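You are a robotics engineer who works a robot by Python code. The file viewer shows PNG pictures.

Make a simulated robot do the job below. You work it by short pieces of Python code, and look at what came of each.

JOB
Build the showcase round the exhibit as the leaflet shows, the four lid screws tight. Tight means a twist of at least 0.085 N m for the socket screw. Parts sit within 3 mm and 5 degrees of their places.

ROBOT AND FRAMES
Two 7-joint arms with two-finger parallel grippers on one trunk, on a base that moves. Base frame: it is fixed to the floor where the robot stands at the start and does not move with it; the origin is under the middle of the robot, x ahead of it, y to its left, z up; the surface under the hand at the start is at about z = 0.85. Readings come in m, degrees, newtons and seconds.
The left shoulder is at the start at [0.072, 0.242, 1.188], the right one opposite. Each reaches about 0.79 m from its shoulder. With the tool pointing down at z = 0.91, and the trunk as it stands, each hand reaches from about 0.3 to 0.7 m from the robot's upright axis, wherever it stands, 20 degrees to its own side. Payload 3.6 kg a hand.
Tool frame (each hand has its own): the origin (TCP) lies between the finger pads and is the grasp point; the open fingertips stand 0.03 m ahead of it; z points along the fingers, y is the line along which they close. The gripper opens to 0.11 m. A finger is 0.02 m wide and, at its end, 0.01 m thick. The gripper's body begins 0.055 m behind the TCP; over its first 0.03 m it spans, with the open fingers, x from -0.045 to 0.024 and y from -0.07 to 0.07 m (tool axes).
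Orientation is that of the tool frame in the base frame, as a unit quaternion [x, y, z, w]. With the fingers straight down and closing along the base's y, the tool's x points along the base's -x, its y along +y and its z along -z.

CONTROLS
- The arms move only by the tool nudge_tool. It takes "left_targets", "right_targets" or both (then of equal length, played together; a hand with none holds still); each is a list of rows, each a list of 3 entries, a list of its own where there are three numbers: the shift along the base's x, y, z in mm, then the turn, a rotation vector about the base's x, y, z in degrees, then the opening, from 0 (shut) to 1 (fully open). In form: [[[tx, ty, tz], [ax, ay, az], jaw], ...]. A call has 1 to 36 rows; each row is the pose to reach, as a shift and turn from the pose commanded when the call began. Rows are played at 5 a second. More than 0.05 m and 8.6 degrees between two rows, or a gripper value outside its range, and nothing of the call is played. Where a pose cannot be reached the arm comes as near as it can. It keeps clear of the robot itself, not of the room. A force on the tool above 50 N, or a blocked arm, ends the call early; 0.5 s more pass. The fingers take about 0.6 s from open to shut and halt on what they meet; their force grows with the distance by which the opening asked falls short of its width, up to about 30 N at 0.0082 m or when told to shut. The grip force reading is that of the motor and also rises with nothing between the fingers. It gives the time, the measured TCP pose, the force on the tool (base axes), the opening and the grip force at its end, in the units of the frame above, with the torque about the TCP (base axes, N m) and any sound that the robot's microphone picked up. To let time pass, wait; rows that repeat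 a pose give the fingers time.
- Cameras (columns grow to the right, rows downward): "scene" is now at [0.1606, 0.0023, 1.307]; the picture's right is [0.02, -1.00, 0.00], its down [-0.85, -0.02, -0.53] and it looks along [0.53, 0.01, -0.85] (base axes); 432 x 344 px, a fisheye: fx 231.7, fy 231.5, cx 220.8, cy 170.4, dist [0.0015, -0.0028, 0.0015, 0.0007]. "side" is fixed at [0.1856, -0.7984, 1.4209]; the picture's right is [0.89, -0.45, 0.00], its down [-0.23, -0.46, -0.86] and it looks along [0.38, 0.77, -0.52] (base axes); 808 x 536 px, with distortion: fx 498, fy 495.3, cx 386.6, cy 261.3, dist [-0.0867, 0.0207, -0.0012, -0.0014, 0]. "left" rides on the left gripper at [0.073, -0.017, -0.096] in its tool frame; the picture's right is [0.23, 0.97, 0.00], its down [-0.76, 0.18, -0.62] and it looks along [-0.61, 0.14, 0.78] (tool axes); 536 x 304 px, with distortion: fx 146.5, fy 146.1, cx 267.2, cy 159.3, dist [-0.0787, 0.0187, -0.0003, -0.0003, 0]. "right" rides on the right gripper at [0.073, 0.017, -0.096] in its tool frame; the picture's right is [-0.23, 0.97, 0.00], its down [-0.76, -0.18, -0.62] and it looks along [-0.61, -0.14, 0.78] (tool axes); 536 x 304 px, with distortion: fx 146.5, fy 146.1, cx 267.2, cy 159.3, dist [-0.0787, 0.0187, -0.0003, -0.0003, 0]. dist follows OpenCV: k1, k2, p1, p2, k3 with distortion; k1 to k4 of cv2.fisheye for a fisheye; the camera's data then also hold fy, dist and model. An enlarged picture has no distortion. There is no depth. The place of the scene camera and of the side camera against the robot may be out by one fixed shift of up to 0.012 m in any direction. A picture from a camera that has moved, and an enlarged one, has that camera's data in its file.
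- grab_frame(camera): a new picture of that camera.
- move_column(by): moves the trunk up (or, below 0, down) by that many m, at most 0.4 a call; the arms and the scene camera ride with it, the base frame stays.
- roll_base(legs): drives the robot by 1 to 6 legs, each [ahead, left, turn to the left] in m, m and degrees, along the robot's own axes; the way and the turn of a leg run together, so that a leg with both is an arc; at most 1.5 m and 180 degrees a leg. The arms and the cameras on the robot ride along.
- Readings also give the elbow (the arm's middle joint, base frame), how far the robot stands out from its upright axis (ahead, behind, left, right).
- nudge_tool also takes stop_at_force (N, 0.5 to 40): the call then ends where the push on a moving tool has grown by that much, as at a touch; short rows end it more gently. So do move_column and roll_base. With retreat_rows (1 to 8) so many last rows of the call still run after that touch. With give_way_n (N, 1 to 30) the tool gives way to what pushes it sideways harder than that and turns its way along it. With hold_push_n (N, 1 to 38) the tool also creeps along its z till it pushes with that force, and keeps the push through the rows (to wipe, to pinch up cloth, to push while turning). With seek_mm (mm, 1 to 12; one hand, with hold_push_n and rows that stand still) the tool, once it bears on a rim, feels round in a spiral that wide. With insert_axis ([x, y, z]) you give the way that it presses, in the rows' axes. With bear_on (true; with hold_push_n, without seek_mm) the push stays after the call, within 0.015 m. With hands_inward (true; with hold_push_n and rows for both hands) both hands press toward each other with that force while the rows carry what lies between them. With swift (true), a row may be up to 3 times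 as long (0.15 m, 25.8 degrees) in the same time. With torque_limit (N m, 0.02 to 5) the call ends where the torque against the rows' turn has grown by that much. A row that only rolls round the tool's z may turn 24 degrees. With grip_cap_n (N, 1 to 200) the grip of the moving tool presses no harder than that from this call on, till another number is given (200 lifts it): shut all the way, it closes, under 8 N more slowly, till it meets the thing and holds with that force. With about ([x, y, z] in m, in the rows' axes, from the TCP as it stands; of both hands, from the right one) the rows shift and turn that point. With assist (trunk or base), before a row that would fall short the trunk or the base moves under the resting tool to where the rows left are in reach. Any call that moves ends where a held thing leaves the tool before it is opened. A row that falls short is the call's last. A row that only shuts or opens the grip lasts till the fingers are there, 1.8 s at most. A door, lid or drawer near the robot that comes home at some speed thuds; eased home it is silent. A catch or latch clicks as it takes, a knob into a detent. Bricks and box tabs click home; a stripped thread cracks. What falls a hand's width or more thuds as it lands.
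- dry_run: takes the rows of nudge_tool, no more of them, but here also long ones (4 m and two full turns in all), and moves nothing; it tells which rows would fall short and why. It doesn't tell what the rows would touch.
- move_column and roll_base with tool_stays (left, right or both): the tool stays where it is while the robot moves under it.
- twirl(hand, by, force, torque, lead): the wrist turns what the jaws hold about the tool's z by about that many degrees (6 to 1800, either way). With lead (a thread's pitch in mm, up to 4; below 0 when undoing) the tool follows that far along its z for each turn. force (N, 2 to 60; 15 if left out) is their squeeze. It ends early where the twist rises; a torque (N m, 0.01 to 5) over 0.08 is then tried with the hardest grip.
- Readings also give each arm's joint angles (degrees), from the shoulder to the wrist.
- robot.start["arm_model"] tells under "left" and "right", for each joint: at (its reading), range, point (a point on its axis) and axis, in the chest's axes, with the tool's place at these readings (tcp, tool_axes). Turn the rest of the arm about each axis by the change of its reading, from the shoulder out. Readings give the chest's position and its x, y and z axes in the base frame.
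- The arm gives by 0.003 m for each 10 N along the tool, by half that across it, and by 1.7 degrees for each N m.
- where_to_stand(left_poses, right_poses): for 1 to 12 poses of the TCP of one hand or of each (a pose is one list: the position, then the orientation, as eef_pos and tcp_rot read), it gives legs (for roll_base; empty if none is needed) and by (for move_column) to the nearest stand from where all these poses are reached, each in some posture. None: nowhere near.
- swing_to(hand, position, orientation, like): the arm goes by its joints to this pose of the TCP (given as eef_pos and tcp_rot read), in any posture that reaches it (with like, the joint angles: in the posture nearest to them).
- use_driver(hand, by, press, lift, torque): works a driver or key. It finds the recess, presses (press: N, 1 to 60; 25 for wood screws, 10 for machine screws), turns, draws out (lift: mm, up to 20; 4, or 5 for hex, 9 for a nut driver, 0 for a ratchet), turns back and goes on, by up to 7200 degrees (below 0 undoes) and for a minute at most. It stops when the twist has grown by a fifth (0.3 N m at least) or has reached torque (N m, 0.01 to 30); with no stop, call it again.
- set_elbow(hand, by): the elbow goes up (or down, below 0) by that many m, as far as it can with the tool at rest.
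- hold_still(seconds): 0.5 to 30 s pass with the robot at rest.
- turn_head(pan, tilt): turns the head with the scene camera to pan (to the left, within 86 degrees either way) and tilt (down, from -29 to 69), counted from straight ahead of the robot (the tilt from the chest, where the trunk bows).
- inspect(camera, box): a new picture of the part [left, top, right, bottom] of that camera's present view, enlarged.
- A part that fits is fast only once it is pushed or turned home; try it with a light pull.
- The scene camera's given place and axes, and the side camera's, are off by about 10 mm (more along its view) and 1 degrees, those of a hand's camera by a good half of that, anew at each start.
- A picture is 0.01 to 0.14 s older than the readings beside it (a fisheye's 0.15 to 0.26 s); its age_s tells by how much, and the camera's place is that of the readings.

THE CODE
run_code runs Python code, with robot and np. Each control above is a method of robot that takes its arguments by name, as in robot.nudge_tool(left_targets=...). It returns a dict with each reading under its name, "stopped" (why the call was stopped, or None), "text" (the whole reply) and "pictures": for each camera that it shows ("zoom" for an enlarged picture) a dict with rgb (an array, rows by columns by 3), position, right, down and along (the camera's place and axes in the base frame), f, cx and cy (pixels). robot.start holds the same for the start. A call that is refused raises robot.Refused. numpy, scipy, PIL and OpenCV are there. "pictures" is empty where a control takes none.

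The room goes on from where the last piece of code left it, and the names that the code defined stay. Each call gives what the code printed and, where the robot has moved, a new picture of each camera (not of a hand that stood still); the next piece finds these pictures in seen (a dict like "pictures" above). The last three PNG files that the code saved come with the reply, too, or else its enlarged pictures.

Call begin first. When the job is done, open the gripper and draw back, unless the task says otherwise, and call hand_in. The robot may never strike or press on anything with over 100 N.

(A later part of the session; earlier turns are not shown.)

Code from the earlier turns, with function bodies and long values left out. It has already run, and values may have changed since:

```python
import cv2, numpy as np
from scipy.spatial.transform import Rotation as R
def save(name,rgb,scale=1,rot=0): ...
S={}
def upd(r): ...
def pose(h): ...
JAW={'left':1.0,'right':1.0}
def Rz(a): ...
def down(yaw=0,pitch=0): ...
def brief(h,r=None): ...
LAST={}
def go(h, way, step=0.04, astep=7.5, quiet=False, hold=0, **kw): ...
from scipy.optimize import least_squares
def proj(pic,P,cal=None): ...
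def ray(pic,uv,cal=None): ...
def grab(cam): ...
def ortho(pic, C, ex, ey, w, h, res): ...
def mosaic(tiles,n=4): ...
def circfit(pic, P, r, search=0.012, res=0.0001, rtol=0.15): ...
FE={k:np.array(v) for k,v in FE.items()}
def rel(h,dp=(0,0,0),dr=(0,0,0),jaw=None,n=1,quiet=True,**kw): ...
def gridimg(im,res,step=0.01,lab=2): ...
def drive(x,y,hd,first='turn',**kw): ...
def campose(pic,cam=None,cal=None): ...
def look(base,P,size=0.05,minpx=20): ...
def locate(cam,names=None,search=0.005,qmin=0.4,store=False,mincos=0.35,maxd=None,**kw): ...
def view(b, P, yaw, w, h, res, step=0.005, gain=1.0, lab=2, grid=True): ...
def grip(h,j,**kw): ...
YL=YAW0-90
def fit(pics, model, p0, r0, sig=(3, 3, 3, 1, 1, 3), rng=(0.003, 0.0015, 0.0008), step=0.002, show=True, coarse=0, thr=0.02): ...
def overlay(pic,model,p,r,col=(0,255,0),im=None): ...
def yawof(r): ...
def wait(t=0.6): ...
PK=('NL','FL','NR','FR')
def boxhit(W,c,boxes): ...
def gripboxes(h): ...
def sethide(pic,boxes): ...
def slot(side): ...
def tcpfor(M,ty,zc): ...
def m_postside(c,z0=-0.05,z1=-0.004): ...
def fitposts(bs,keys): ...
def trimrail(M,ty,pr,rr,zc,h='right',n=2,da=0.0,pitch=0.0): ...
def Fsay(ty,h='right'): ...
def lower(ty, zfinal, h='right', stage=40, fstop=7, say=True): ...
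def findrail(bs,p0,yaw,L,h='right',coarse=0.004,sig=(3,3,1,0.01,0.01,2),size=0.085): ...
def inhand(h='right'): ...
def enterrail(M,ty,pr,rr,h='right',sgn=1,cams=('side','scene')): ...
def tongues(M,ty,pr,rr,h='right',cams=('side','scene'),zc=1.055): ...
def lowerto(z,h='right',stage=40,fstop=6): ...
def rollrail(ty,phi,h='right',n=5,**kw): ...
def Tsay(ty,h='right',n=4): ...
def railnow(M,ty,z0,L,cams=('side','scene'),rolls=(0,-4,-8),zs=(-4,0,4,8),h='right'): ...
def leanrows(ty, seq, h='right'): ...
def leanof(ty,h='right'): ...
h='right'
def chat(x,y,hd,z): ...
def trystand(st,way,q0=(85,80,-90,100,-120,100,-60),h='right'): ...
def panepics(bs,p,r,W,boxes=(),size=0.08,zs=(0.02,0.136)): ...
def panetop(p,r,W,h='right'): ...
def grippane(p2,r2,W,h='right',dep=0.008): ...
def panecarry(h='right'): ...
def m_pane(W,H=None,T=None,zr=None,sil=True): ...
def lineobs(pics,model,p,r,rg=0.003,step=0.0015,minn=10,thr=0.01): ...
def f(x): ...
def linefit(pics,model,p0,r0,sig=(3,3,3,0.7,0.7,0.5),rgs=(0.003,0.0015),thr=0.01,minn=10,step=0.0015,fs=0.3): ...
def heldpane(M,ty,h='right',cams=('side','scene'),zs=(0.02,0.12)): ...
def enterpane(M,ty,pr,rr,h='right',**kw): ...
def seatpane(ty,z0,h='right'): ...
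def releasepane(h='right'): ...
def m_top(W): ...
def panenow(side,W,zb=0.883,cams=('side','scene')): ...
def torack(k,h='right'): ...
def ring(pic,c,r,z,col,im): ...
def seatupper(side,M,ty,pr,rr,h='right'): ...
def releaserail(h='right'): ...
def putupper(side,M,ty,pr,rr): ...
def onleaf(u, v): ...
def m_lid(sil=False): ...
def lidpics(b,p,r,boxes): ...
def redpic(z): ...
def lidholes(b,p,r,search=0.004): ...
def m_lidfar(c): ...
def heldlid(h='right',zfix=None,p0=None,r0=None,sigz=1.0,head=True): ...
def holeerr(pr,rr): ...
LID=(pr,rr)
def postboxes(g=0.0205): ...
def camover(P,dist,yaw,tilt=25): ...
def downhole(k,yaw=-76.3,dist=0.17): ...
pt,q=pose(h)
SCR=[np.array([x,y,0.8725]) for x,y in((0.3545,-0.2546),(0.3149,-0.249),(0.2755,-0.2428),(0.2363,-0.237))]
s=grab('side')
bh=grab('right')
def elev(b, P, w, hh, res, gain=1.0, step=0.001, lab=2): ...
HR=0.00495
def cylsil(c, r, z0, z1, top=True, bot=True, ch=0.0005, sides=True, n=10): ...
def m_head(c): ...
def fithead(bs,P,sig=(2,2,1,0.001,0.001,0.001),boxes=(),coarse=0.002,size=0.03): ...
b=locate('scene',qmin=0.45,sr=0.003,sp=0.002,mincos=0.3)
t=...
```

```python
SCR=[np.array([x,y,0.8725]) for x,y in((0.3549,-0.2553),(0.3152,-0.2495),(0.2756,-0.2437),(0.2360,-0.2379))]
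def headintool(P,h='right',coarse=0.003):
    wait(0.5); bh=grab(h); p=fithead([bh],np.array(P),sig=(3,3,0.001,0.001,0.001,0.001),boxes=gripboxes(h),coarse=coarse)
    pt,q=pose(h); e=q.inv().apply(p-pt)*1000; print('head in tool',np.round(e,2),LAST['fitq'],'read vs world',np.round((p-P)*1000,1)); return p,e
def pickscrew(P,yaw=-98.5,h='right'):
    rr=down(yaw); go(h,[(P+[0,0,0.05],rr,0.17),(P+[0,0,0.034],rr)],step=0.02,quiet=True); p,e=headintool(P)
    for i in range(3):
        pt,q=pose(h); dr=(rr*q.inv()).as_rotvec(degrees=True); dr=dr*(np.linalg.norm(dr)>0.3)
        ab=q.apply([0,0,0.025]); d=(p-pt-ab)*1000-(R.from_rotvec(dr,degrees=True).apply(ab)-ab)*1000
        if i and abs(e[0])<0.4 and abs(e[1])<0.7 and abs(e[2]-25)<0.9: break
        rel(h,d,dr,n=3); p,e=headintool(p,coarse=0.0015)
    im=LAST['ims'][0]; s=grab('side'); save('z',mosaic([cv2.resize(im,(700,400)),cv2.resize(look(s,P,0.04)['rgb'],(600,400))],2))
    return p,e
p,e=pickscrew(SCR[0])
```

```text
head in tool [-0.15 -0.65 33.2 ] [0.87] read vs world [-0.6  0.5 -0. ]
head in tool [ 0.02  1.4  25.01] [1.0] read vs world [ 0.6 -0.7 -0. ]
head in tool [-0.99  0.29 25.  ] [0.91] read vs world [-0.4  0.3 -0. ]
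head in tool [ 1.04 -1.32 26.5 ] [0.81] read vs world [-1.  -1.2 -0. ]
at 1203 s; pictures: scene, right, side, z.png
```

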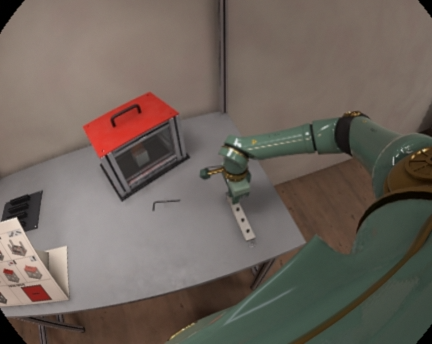

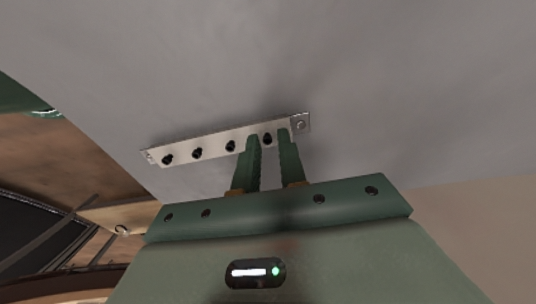

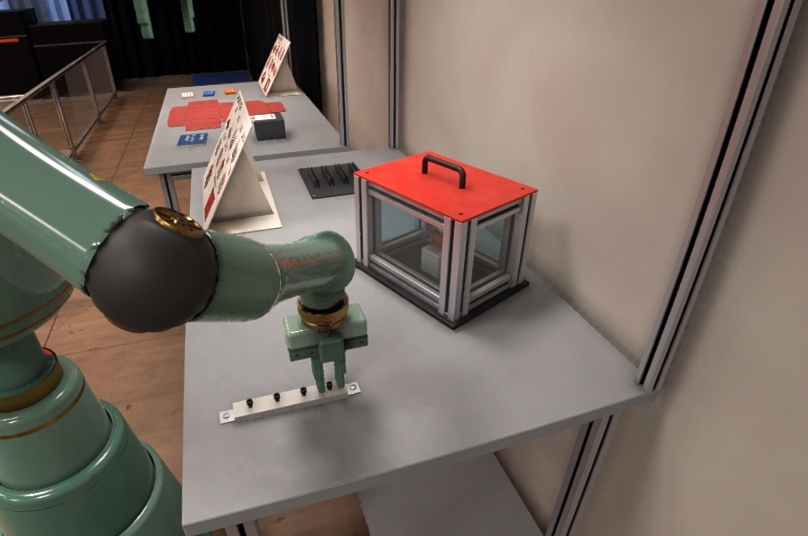

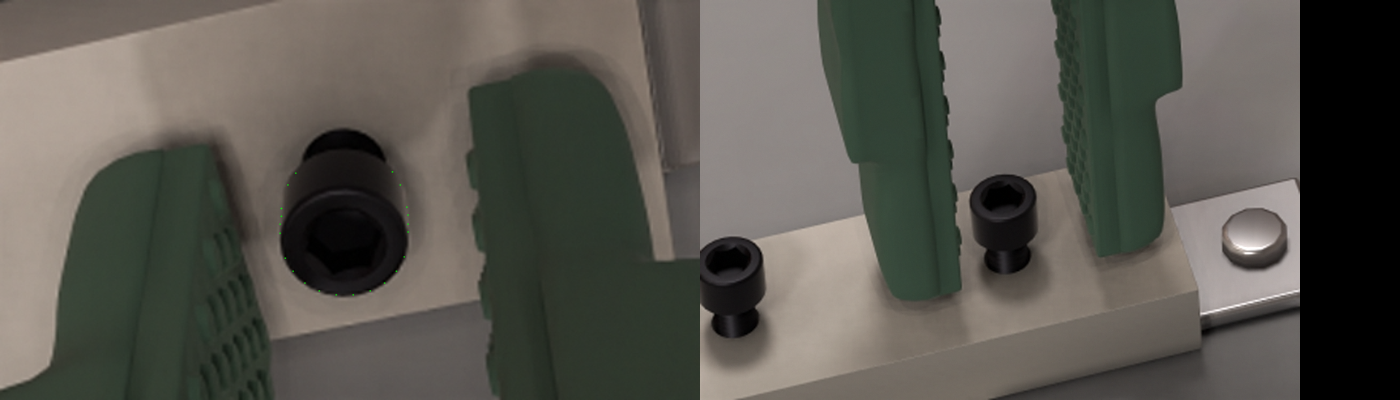

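```python
TAKEN=set()
def m_strip(P0):
    def model(c):
        segs=[]
        for i,P in enumerate(SCR):
            o=P-P0
            if i in TAKEN:
                A=np.linspace(0,2*np.pi,17); o=o+[0,0,-0.0118]; segs+=[(o+0.0035*np.array([np.cos(A[j]),np.sin(A[j]),0]),o+0.0035*np.array([np.cos(A[j+1]),np.sin(A[j+1]),0])) for j in range(16)]
            else: segs+=[(A+o,B+o) for A,B in m_head(c-o)]
        return segs
    return model
def tightboxes(h):
    p,q=pose(h); o=S[h+'_opening']/2
    B=[([0,s*(o+0.005),0.0155],[0.011,0.0058,0.0155]) for s in(1,-1)]+[([0,s*(o+0.007),-0.025],[0.012,0.008,0.031]) for s in(1,-1)]+[([0,0,-0.079],[0.026,0.058,0.026]),([-0.035,0,-0.075],[0.012,0.018,0.02]),([0,0,-0.17],[0.04,0.04,0.07])]
    return [(p+q.apply(c),q,hs) for c,hs in B]
def stripintool(i,p0=None,h='right',coarse=0.002):
    wait(0.5); bh=grab(h); P0=SCR[i]; p0=P0 if p0 is None else p0; bx=tightboxes(h)
    pics=[sethide(look(bh,P-P0+p0-[0,0,0.006],0.03),bx) for P in SCR]
    p,r=fit(pics,m_strip(P0),p0,Rz(0),sig=(3,3,3,0.15,0.15,0.2),rng=(0.001,0.0006,0.0004),step=0.0004,coarse=coarse,thr=0.03)
    pt,q=pose(h); e=q.inv().apply(p-pt)*1000; print('head in tool',np.round(e,2),LAST['fitq'],'read vs world',np.round((p-P0)*1000,1),np.round(r.as_rotvec(degrees=True),2)); return p,e
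p,e=stripintool(0); p,e=stripintool(0,p,coarse=0)
save('m',mosaic([cv2.resize(i,(536,304)) for i in LAST['ims']],2))
```

```text
head in tool [ 1.17 -1.24 26.04] [0.76, 0.91, 0.96, 1.0] read vs world [-1.3 -0.9  0.4] [ 0.02  0.11 -0.1 ]
head in tool [ 1.22 -1.2  25.94] [0.82, 0.96, 1.0, 1.0] read vs world [-1.3 -0.9  0.5] [ 0.02  0.08 -0.1 ]
at 1204 s; pictures: scene, side, m.png
```

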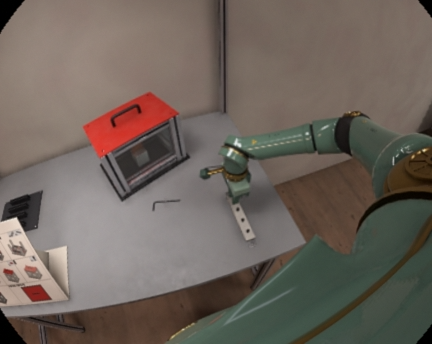

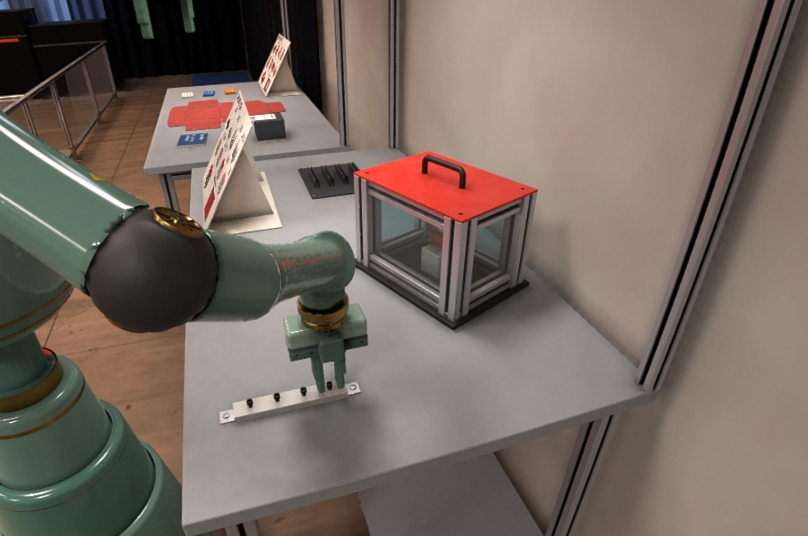

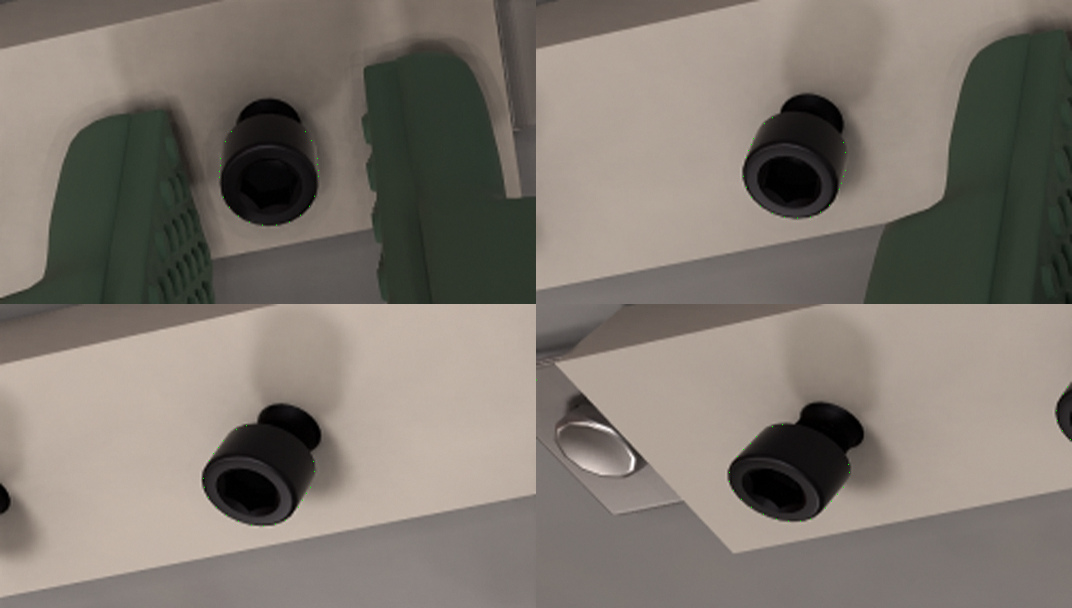

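```python
def hop(h,d,dr=(0,0,0),up=1.8,**kw):
    d=np.array(d,float); rows=[[[float(x) for x in d*0.5+[0,0,up]],[float(x)*0.5 for x in dr],float(JAW[h])],[[float(x) for x in d],[float(x) for x in dr],float(JAW[h])],[[float(x) for x in d],[float(x) for x in dr],float(JAW[h])]]
    r=upd(robot.nudge_tool(**{h+'_targets':rows},**kw)); LAST['r']=r; return r
def centre(meas,p,e,zt,h='right',tol=(0.4,0.7,0.7),n=14,yaw=None):
    for i in range(n):
        er=e-[0,0,zt]
        if (np.abs(er)<tol).all(): return True,p,e
        g=1.0 if np.linalg.norm(er)>2.5 else max(0.35,1/(1.5+0.5*i))
        d=pose(h)[1].apply(er)*g; hop(h,d); p,e=meas(p)
    return False,p,e
ok,p,e=centre(lambda p:stripintool(0,p,coarse=0.002),p,e,25.0)
print(ok)
if ok:
    grip(h,0); Fsay(0); rel(h,(0,0,22),n=6,stop_at_force=6); print(S['stopped']); rel(h,(0,0,25),n=2); TAKEN.add(0); wait(0.5); brief(h)
    pt,q=pose(h); C=pt+q.apply([0,0,0.035]); s=grab('side'); bh=grab('right')
    save('z',mosaic([cv2.resize(look(bh,C,0.04)['rgb'],(880,500)),elev(s,C,0.03,0.03,0.00006,1.5)],2))
```

```text
head in tool [-0.45  0.71 25.87] [0.84, 0.89, 1.0, 1.0] read vs world [-0.6  0.3  0.2] [ 0.01  0.09 -0.15]
head in tool [ 0.87  1.01 24.63] [0.84, 0.91, 0.98, 1.0] read vs world [0.  0.2 0.7] [ 0.01  0.02 -0.15]
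head in tool [ 0.02 -0.12 25.27] [0.82, 0.96, 0.98, 1.0] read vs world [-0.9  0.3 -0.1] [ 0.02  0.09 -0.06]
True
right p [ 0.356  -0.2549  0.8959] z [ 0.004  0.001 -1.   ] yaw -98.6 F [-0.4, 0.3, 0.6] T [-0.01, -0.01, -0.01] op 0.0088 gf 30.3 stop None
F along/across/up [0.37 0.22 0.61] T [ 0.    0.01 -0.01]
None
right p [ 0.3536 -0.2542  0.9439] z [ 0.004  0.001 -1.   ] yaw -98.6 F [0.0, -0.8, -0.3] T [0.02, 0.03, 0.01] op 0.0088 gf 29.8 stop None
at 1212 s; pictures: scene, right, side, z.png
```

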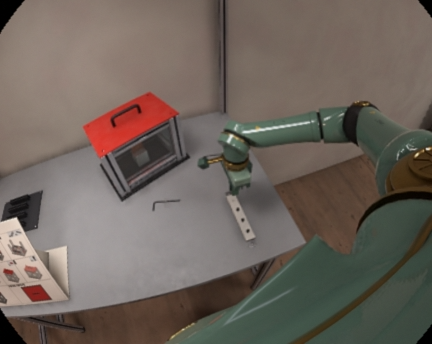

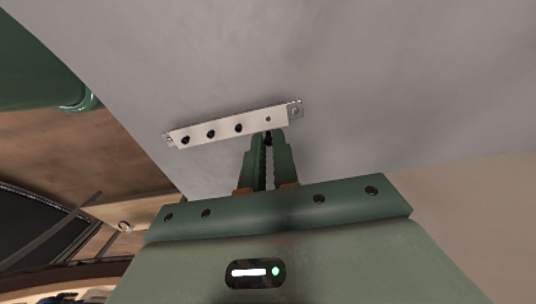

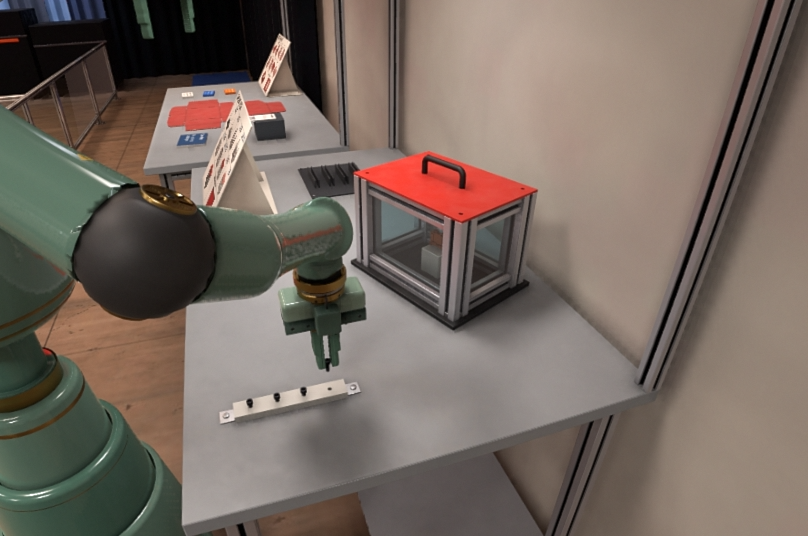

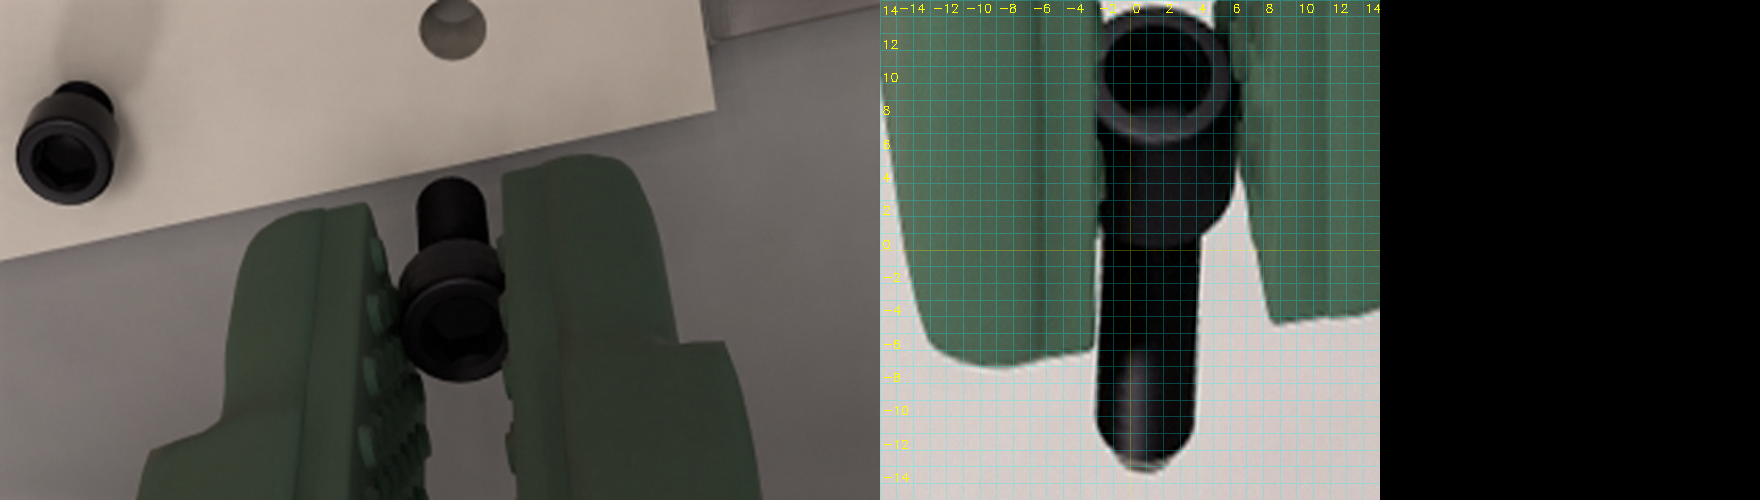

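```python
go(h,[((0.40,-0.25,1.08),down(-98.5))],step=0.03,quiet=True)
t=[];VW=[]
for yw in(-98.5,-8.5,-98.5,-188.5):
    go(h,[(None,down(yw))],astep=8,quiet=True); wait(0.5); pt,q=pose(h); C=pt+q.apply([0,0,0.037]); s=grab('side')
    t.append(elev(s,C,0.028,0.028,0.00007,1.5)); VW.append((look(s,C,0.036),pt,q)); print(S['right_joint angles'])
save('z',mosaic(t,4))
```

```text
[71.1, 58.1, -79.7, 97.1, -132.7, 100.9, -64.3]
[80.6, 58.2, -92.5, 97.2, -125.7, 94.1, -150.0]
[71.2, 57.7, -79.4, 97.2, -133.8, 102.2, -64.7]
[61.2, 56.1, -65.8, 97.4, -142.5, 110.1, 20.2]
at 1224 s; pictures: scene, right, side, z.png
```

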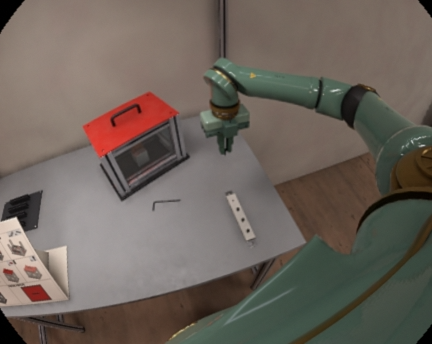

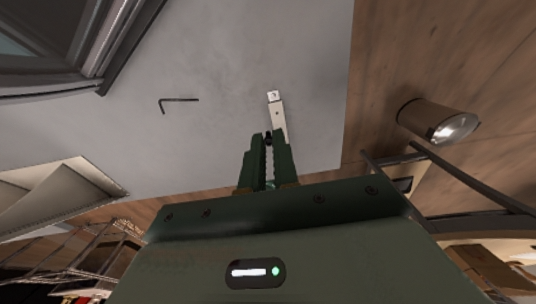

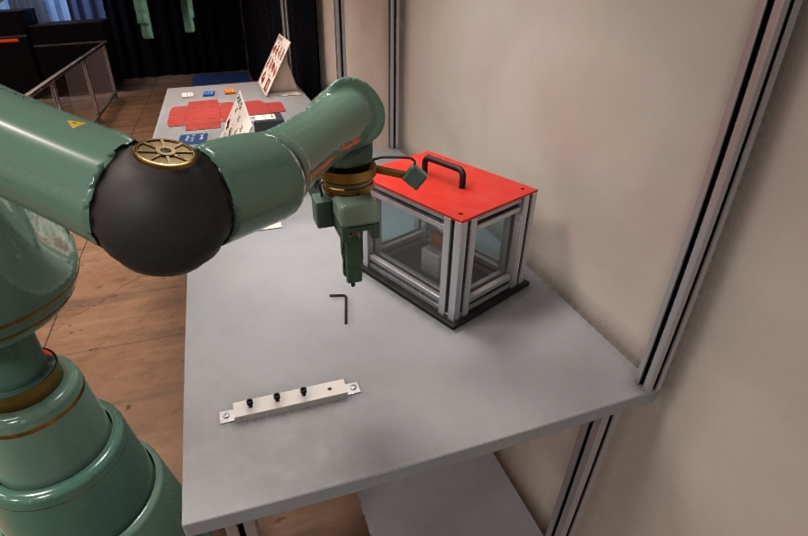

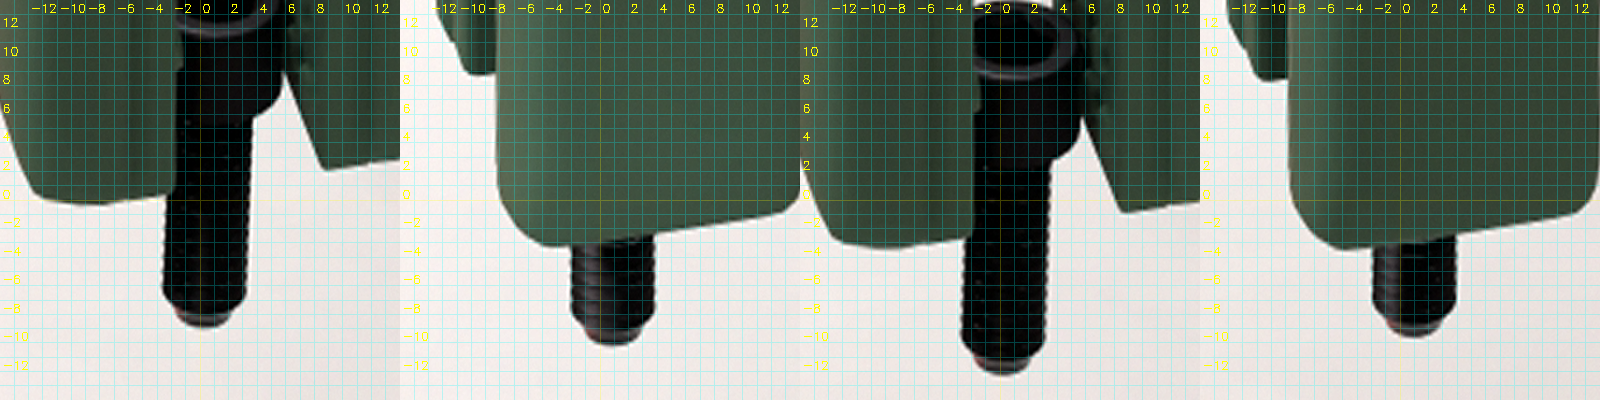

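```python
go(h,[((0.38,-0.25,1.13),down(-95))],astep=8,quiet=True)
upd(robot.move_column(by=1.44-S['chest position'][2]))
drive(0.066,0.055,26); upd(robot.turn_head(pan=-40,tilt=42)); brief(h)
LP=np.mean([FE['h'+k] for k in PK],0); LR=LID[1]; LR=Rz(yawof(LR))
SET={}
def m_lidtop(skip=()):
    A=np.linspace(0,2*np.pi,13)
    def model(c):
        segs=[]
        for s in(1,-1):
            if s*c[1]<0.105: segs.append((np.array([-0.143,s*0.105,0]),np.array([0.143,s*0.105,0])))
            else: segs.append((np.array([-0.143,s*0.105,-0.0048]),np.array([0.143,s*0.105,-0.0048])))
            if s*c[0]<0.145: segs.append((np.array([s*0.145,-0.103,0]),np.array([s*0.145,0.103,0])))
            else: segs.append((np.array([s*0.145,-0.103,-0.0048]),np.array([s*0.145,0.103,-0.0048])))
        return segs
    return model
def lidintool(k,d0=None,h='right',say=True,rg0=0.004):
    # pose of the lid in the hand camera; gives the place of hole k (lid top) in the tool frame
    wait(0.5); bh=grab(h); p0=LP+(0 if d0 is None else d0); r0=LR; bx=tightboxes(h); c,Rc=campose(bh); Hh_,Ww=bh['rgb'].shape[:2]; pics=[]
    for x in(-0.125,-0.04,0.04,0.125):
        for y in(-0.085,0,0.085):
            if abs(x)<0.1 and y==0: continue
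            P=p0+r0.apply([x*1.08,y*1.1,0]); uv=proj(bh,P); d=P-c
            if d@Rc[:,2]>0.45*np.linalg.norm(d) and 10<uv[0]<Ww-10 and 5<uv[1]<215 and np.linalg.norm(d)<0.30: pics.append(sethide(look(bh,P,0.085),bx))
    sg=np.r_[[0.003]*3,np.radians([0.15,0.15,0.25])]; x=np.zeros(6); PZ=lambda x:(p0+r0.apply(x[:3]),r0*R.from_rotvec(x[3:])); ho=[]
    for kk in PK:
        if kk in SET: continue
        P=FE['h'+kk]-LP+p0; uv=proj(bh,P); d=P-c
        if d@Rc[:,2]>0.45*np.linalg.norm(d) and 10<uv[0]<Ww-10 and 10<uv[1]<Hh_-10 and not boxhit(P[None],c,bx)[0] and np.linalg.norm(d)<0.32 and (kk!=k or pose(h)[0][2]>1.125 or S[h+'_opening']>0.015):
            z=look(bh,P,0.025); X,rad,qq,im=circfit(z,P,0.004,0.004)
            if X is not None and qq>0.55 and abs(rad/0.004-1)<0.13: ho.append((r0.inv().apply(FE['h'+kk]-LP),z,proj(z,X)))
    for rg in(rg0,0.0015,0.0008):
        ob=lineobs(pics,m_lidtop(),*PZ(x),rg=rg,minn=8,thr=0.02)
        def f(x):
            p,r=PZ(x); e=np.array([((proj(o['pic'],p+r.apply(o['P']))-o['E'])@o['n'])/o['k']*1000 for o in ob]); LAST['e']=e
            res=[np.sign(e)*np.sqrt(np.log1p((e/0.25)**2))*0.8,x/sg]; eh=[]
            for Hh,z,uv in ho:
                c_,d=ray(z,uv); v=np.cross(p+r.apply(Hh)-c_,d)*1000; eh.append(np.linalg.norm(v)); res.append(v/0.15/np.sqrt(np.sqrt(1+(np.linalg.norm(v)/0.4)**2)))
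            LAST['eh']=eh; return np.concatenate(res)
        x=least_squares(f,x,x_scale=np.r_[[0.001]*3,[0.01]*3]).x; f(x)
    p,r=PZ(x); X=p+r.apply(LR.inv().apply(FE['h'+k]-LP)); pt,q=pose(h); e=q.inv().apply(X-pt)*1000; up=q.inv().apply(r.apply([0,0,-1]))
    LAST['ims']=[overlay(z,m_lidtop(),p,r) for z in pics]; LAST['tilt']=np.degrees(up[:2])
    if say: print('hole in tool',np.round(e,2),'axis',np.round(LAST['tilt'],2),'read-world',np.round((X-FE['h'+k])*1000,1),'n',len(ob),'rms %.2f in %.2f'%(np.sqrt(np.median(LAST['e']**2)),(np.abs(LAST['e'])<0.4).mean()),np.round(LAST['eh'],2))
    return X-FE['h'+k],e
k='NR'; rr=down(YL); T=FE['h'+k]+[0,0,0.0253+0.0225+0.006]
go(h,[(T+[0,0,0.05],rr),(T,rr)],step=0.025); print(S['right_joint angles'])
d0,e=lidintool(k); ims=LAST['ims']
s=grab('side'); b=locate('scene',qmin=0.45,sr=0.003,sp=0.002,mincos=0.3)
save('m',mosaic([cv2.resize(i,(402,228)) for i in ims],3))
save('z',mosaic([elev(c,FE['h'+k]+[0,0,0.01],0.03,0.036,0.00006,1.5) for c in(s,b)]+[cv2.resize(look(grab('right'),FE['h'+k],0.035)['rgb'][:,130:400],(533,600))],3))
```

```text
base [0.0672, 0.052, 26.0] None
right p [ 0.5983 -0.0539  1.1991] z [-0.004  0.001 -1.   ] yaw -79.0 F [-0.6, 0.0, 0.1] T [0.02, 0.03, 0.0] op 0.0088 gf 29.7 stop None
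right p [ 0.6305 -0.1744  1.1216] z [-0.001 -0.004 -1.   ] yaw -76.5 F [-0.1, -0.5, 0.4] T [0.0, 0.01, -0.01] op 0.0088 gf 30.0 stop None
[66.9, 72.0, -83.4, 93.6, -124.8, 88.7, -81.2]
hole in tool [-0.35 -1.53 56.2 ] axis [0.28 0.14] read-world [-0.8 -0.4  0. ] n 34 rms 0.04 in 1.00 [0.28]
scene view shift [-1.22  0.2   0.18] turn [0.02 0.06 0.02] ['hNL 0.03', 'hFL 0.04', 'hNR 0.07', 'hFR 0.03']
at 1236 s; pictures: scene, right, left, side, m.png, z.png
```

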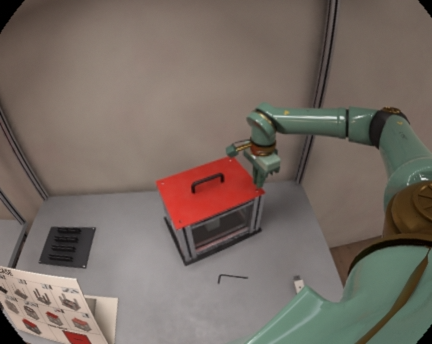

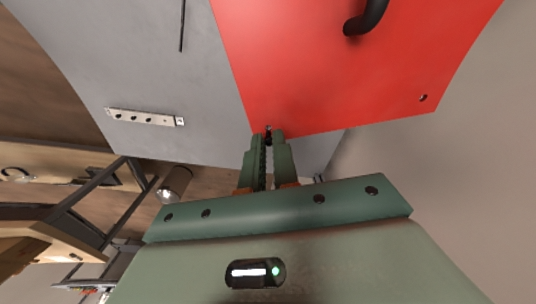

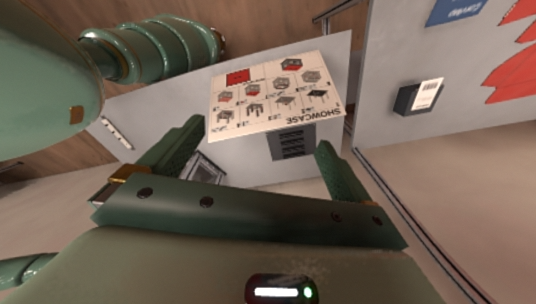

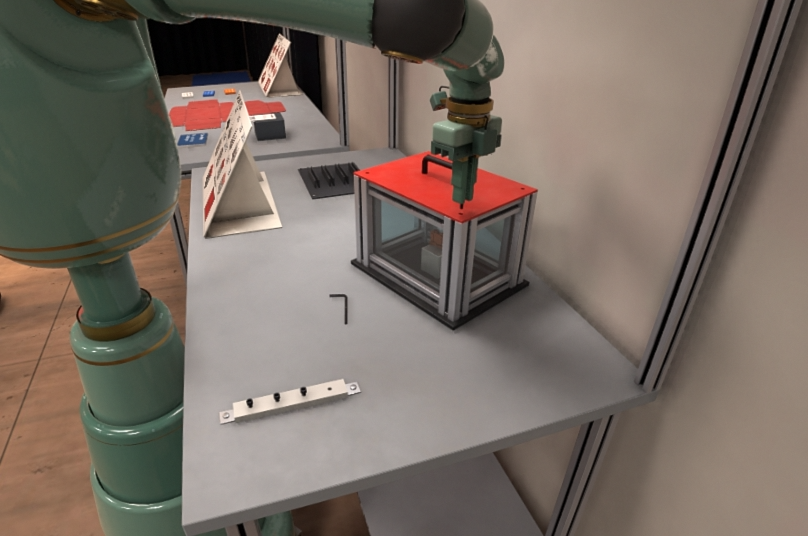

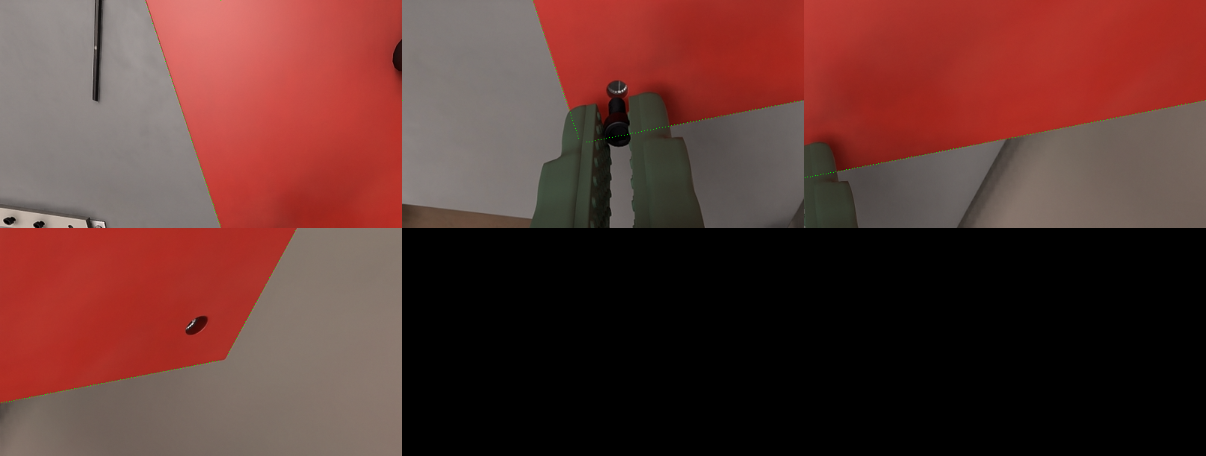

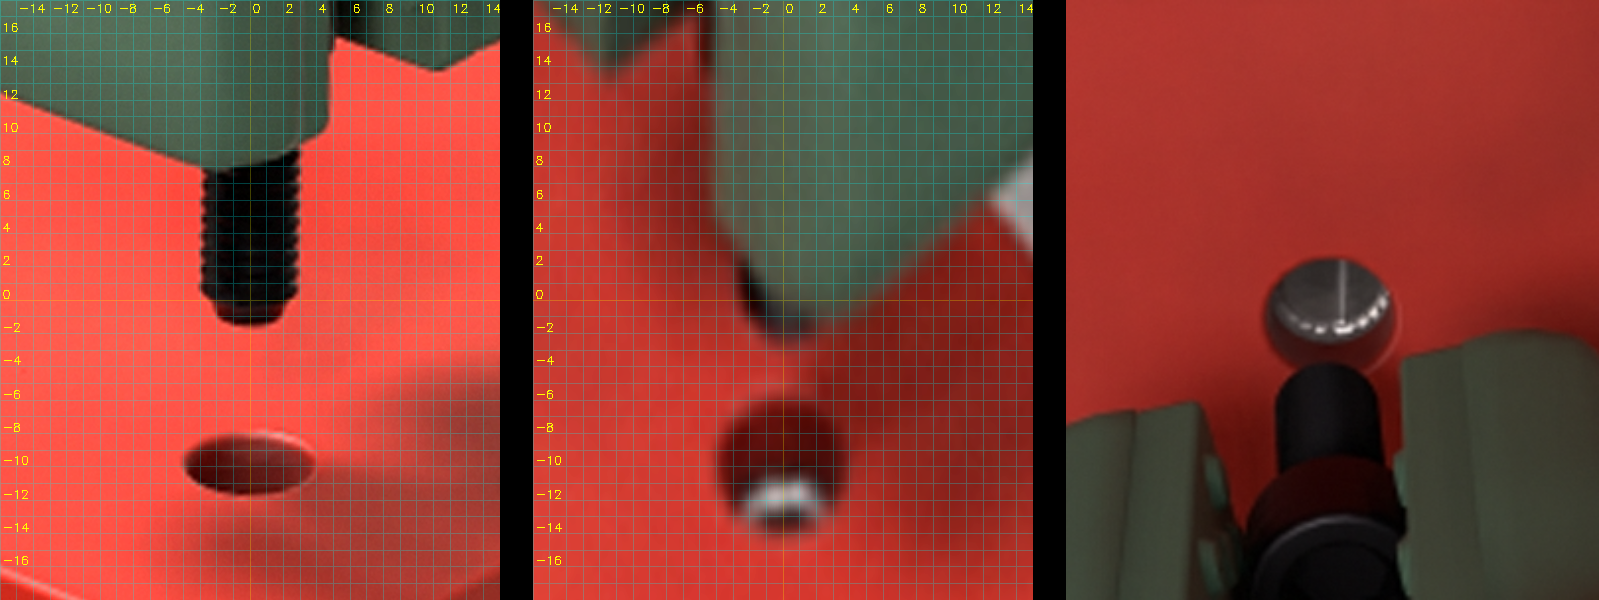

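```python
q=pose(h)[1]
rel(h,q.apply([-0.2,-0.3,0])+[0,0,-8],n=4,stop_at_force=3); print(S['stopped']); d0,e=lidintool(k,d0)
rel(h,q.apply([e[0],e[1]+0.9,0])*0.6+[0,0,-(e[2]-36.5)],n=10,stop_at_force=3); print(S['stopped']); Fsay(YL); d0,e=lidintool(k,d0)
def screwpics(k,zc=0.008):
    s=grab('side'); b=grab('scene'); bh=grab('right'); P=FE['h'+k]
    save('z',mosaic([elev(c,P+[0,0,zc],0.03,0.036,0.00006,1.5) for c in(s,b)]+[cv2.resize(look(bh,P+[0,0,0.005],0.035)['rgb'][:,130:400],(533,600))],3))
screwpics(k)
```

```text
None
hole in tool [ 0.16  0.74 47.13] axis [-0.18 -0.07] read-world [ 0.7 -0.2 -0.6] n 33 rms 0.05 in 1.00 [0.27]
None
F along/across/up [-0.4  -0.34  0.13] T [-0.01  0.01 -0.03]
hole in tool [-1.16 -0.9  36.98] axis [-0.18 -0.08] read-world [ 0.6 -1.1 -0.2] n 35 rms 0.05 in 1.00 [0.3]
at 1241 s; pictures: scene, right, side, z.png
```

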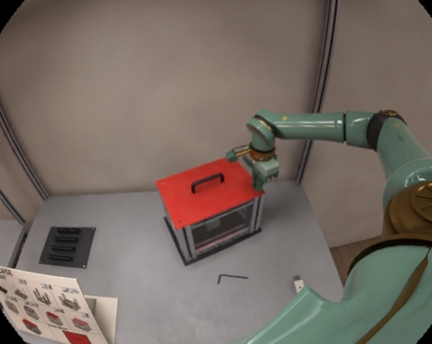

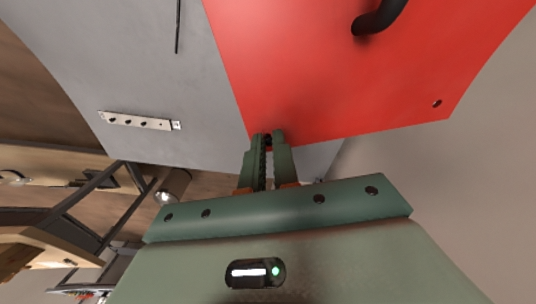

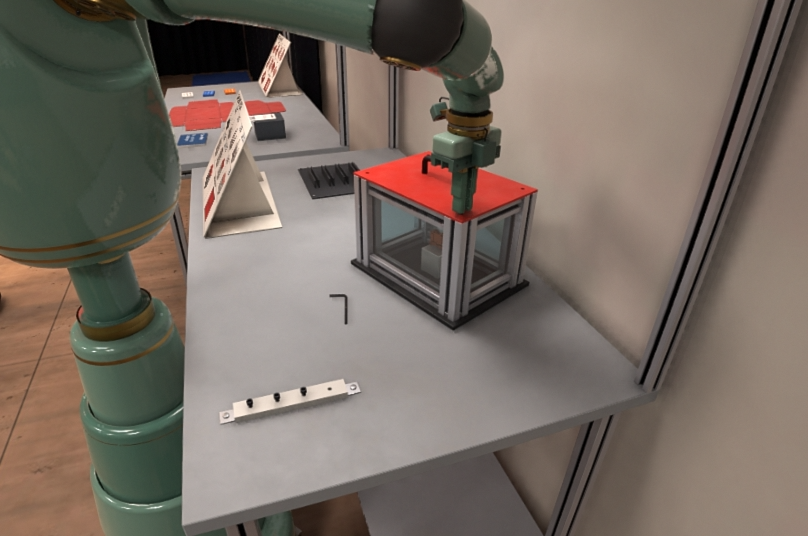

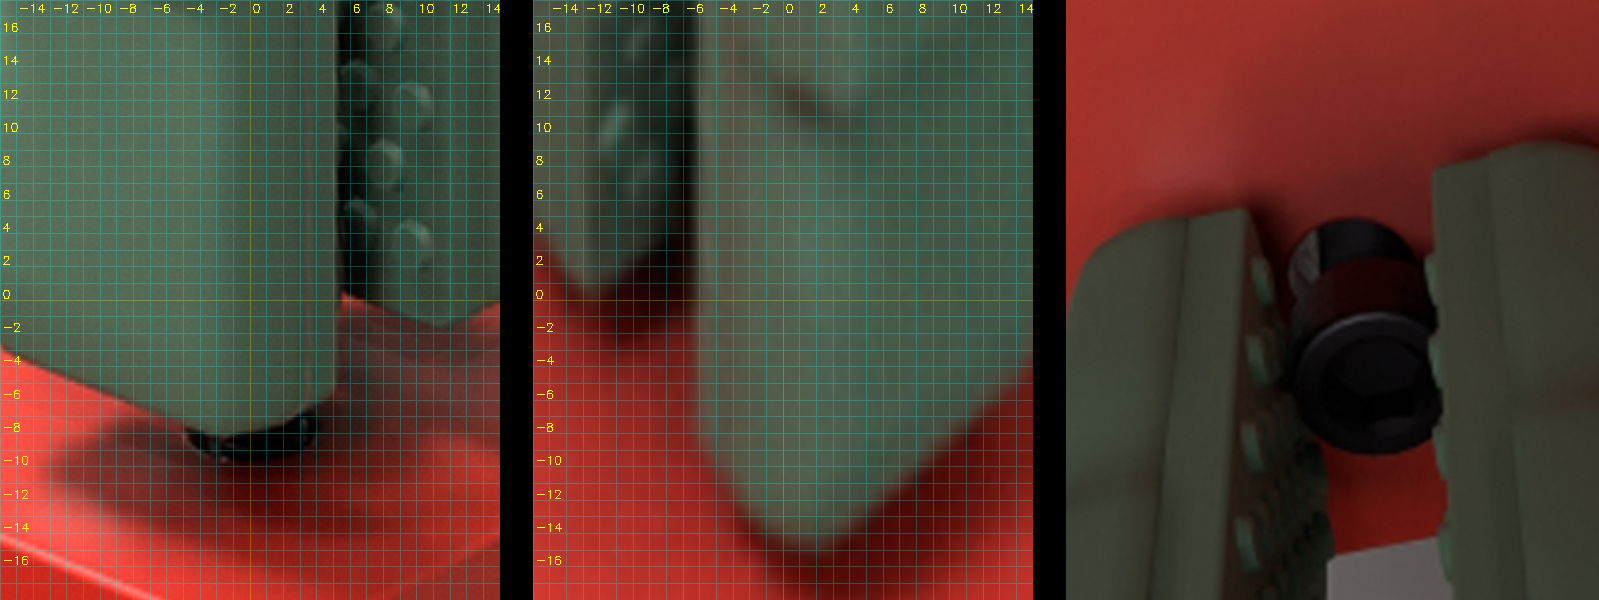

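```python
rel(h,q.apply([e[0],e[1],0])*0.7+[0,0,-3.5],n=7,stop_at_force=3); print(S['stopped']); Fsay(YL); d0,e=lidintool(k,d0); screwpics(k)
```

```text
stopped in row 6 (right hand): the force on the tool changed by as much as was asked; the commanded pose now lies on the row's line, as far along as the tool got
F along/across/up [-2.82 -0.87  1.11] T [-0.06  0.05 -0.01]
hole in tool [-0.03  2.39 36.37] axis [-0.24 -0.14] read-world [2.2 0.5 0.3] n 35 rms 0.05 in 1.00 [0.33]
at 1244 s; pictures: scene, side, z.png
```

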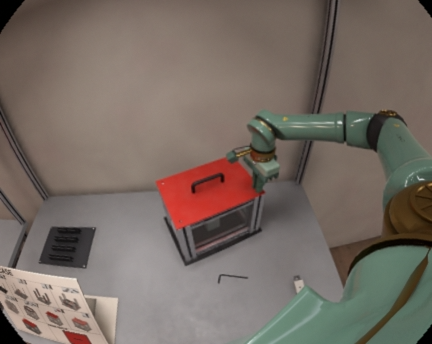

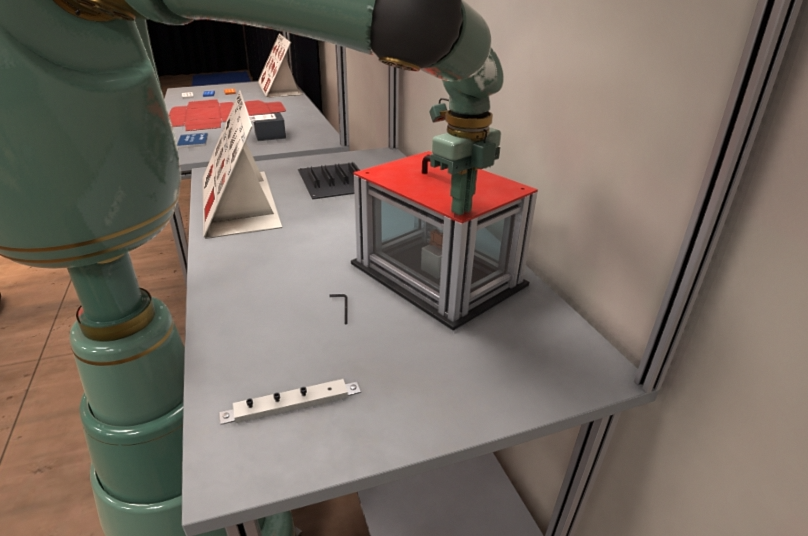

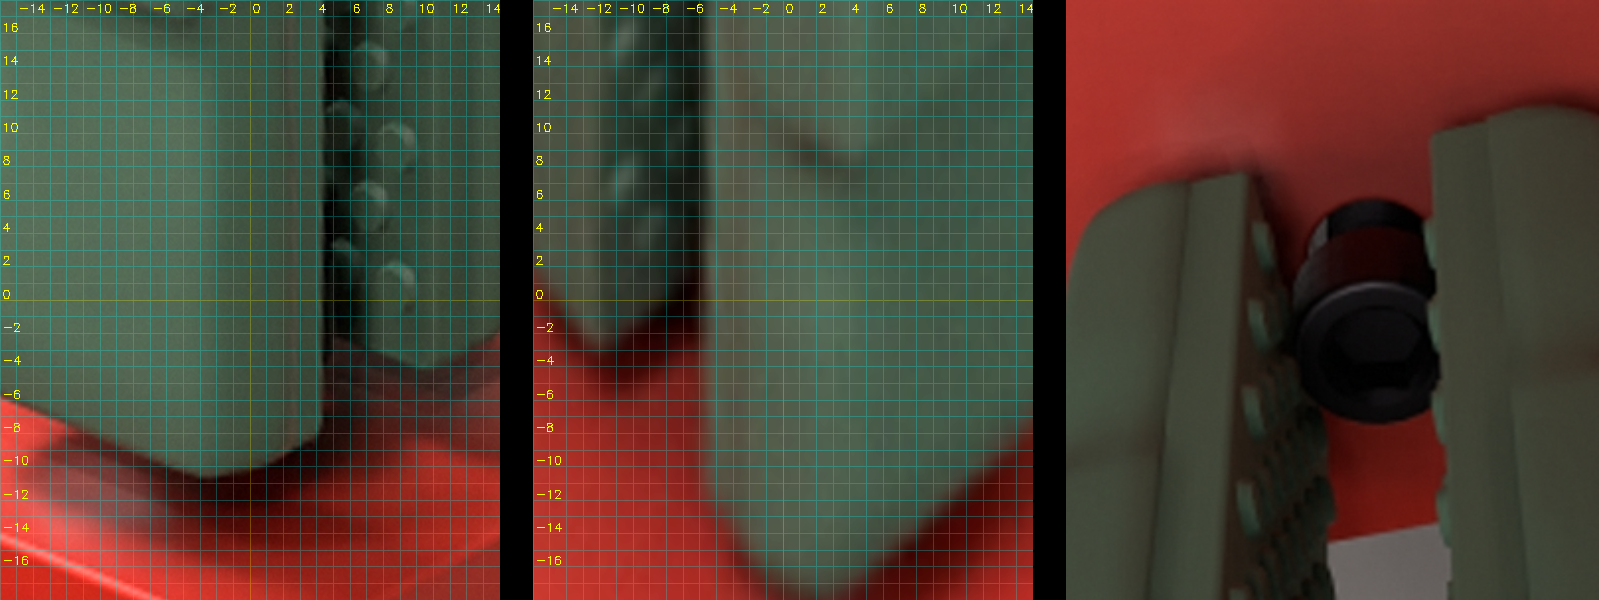

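```python
ims=LAST['ims']
ty=YL; pr,rr=heldlid(p0=LID[0],r0=LID[1])
for i in range(2): d1,e=lidintool(k,np.zeros(3))
save('m',mosaic([cv2.resize(i,(800,454)) for i in LAST['ims']],2))
```

```text
along 0.03 across -0.46 z 1065.8 | roll -0.01 pitch 0.00 yaw -0.03 | vs read [-0.1  0.3 -0.1] [-0.01 -0.   -0.04] edge rms 0.04 holes [0.05 0.05 0.03 0.05] head shift [-1.2  0.8 -0.4]
hole in tool [-0.04  2.36 36.38] axis [-0.24 -0.14] read-world [2.2 0.5 0.3] n 36 rms 0.04 in 1.00 [0.36]
hole in tool [-0.05  2.36 36.38] axis [-0.24 -0.14] read-world [2.2 0.5 0.3] n 36 rms 0.05 in 1.00 [0.36]
at 1246 s; pictures: scene, side, m.png
```

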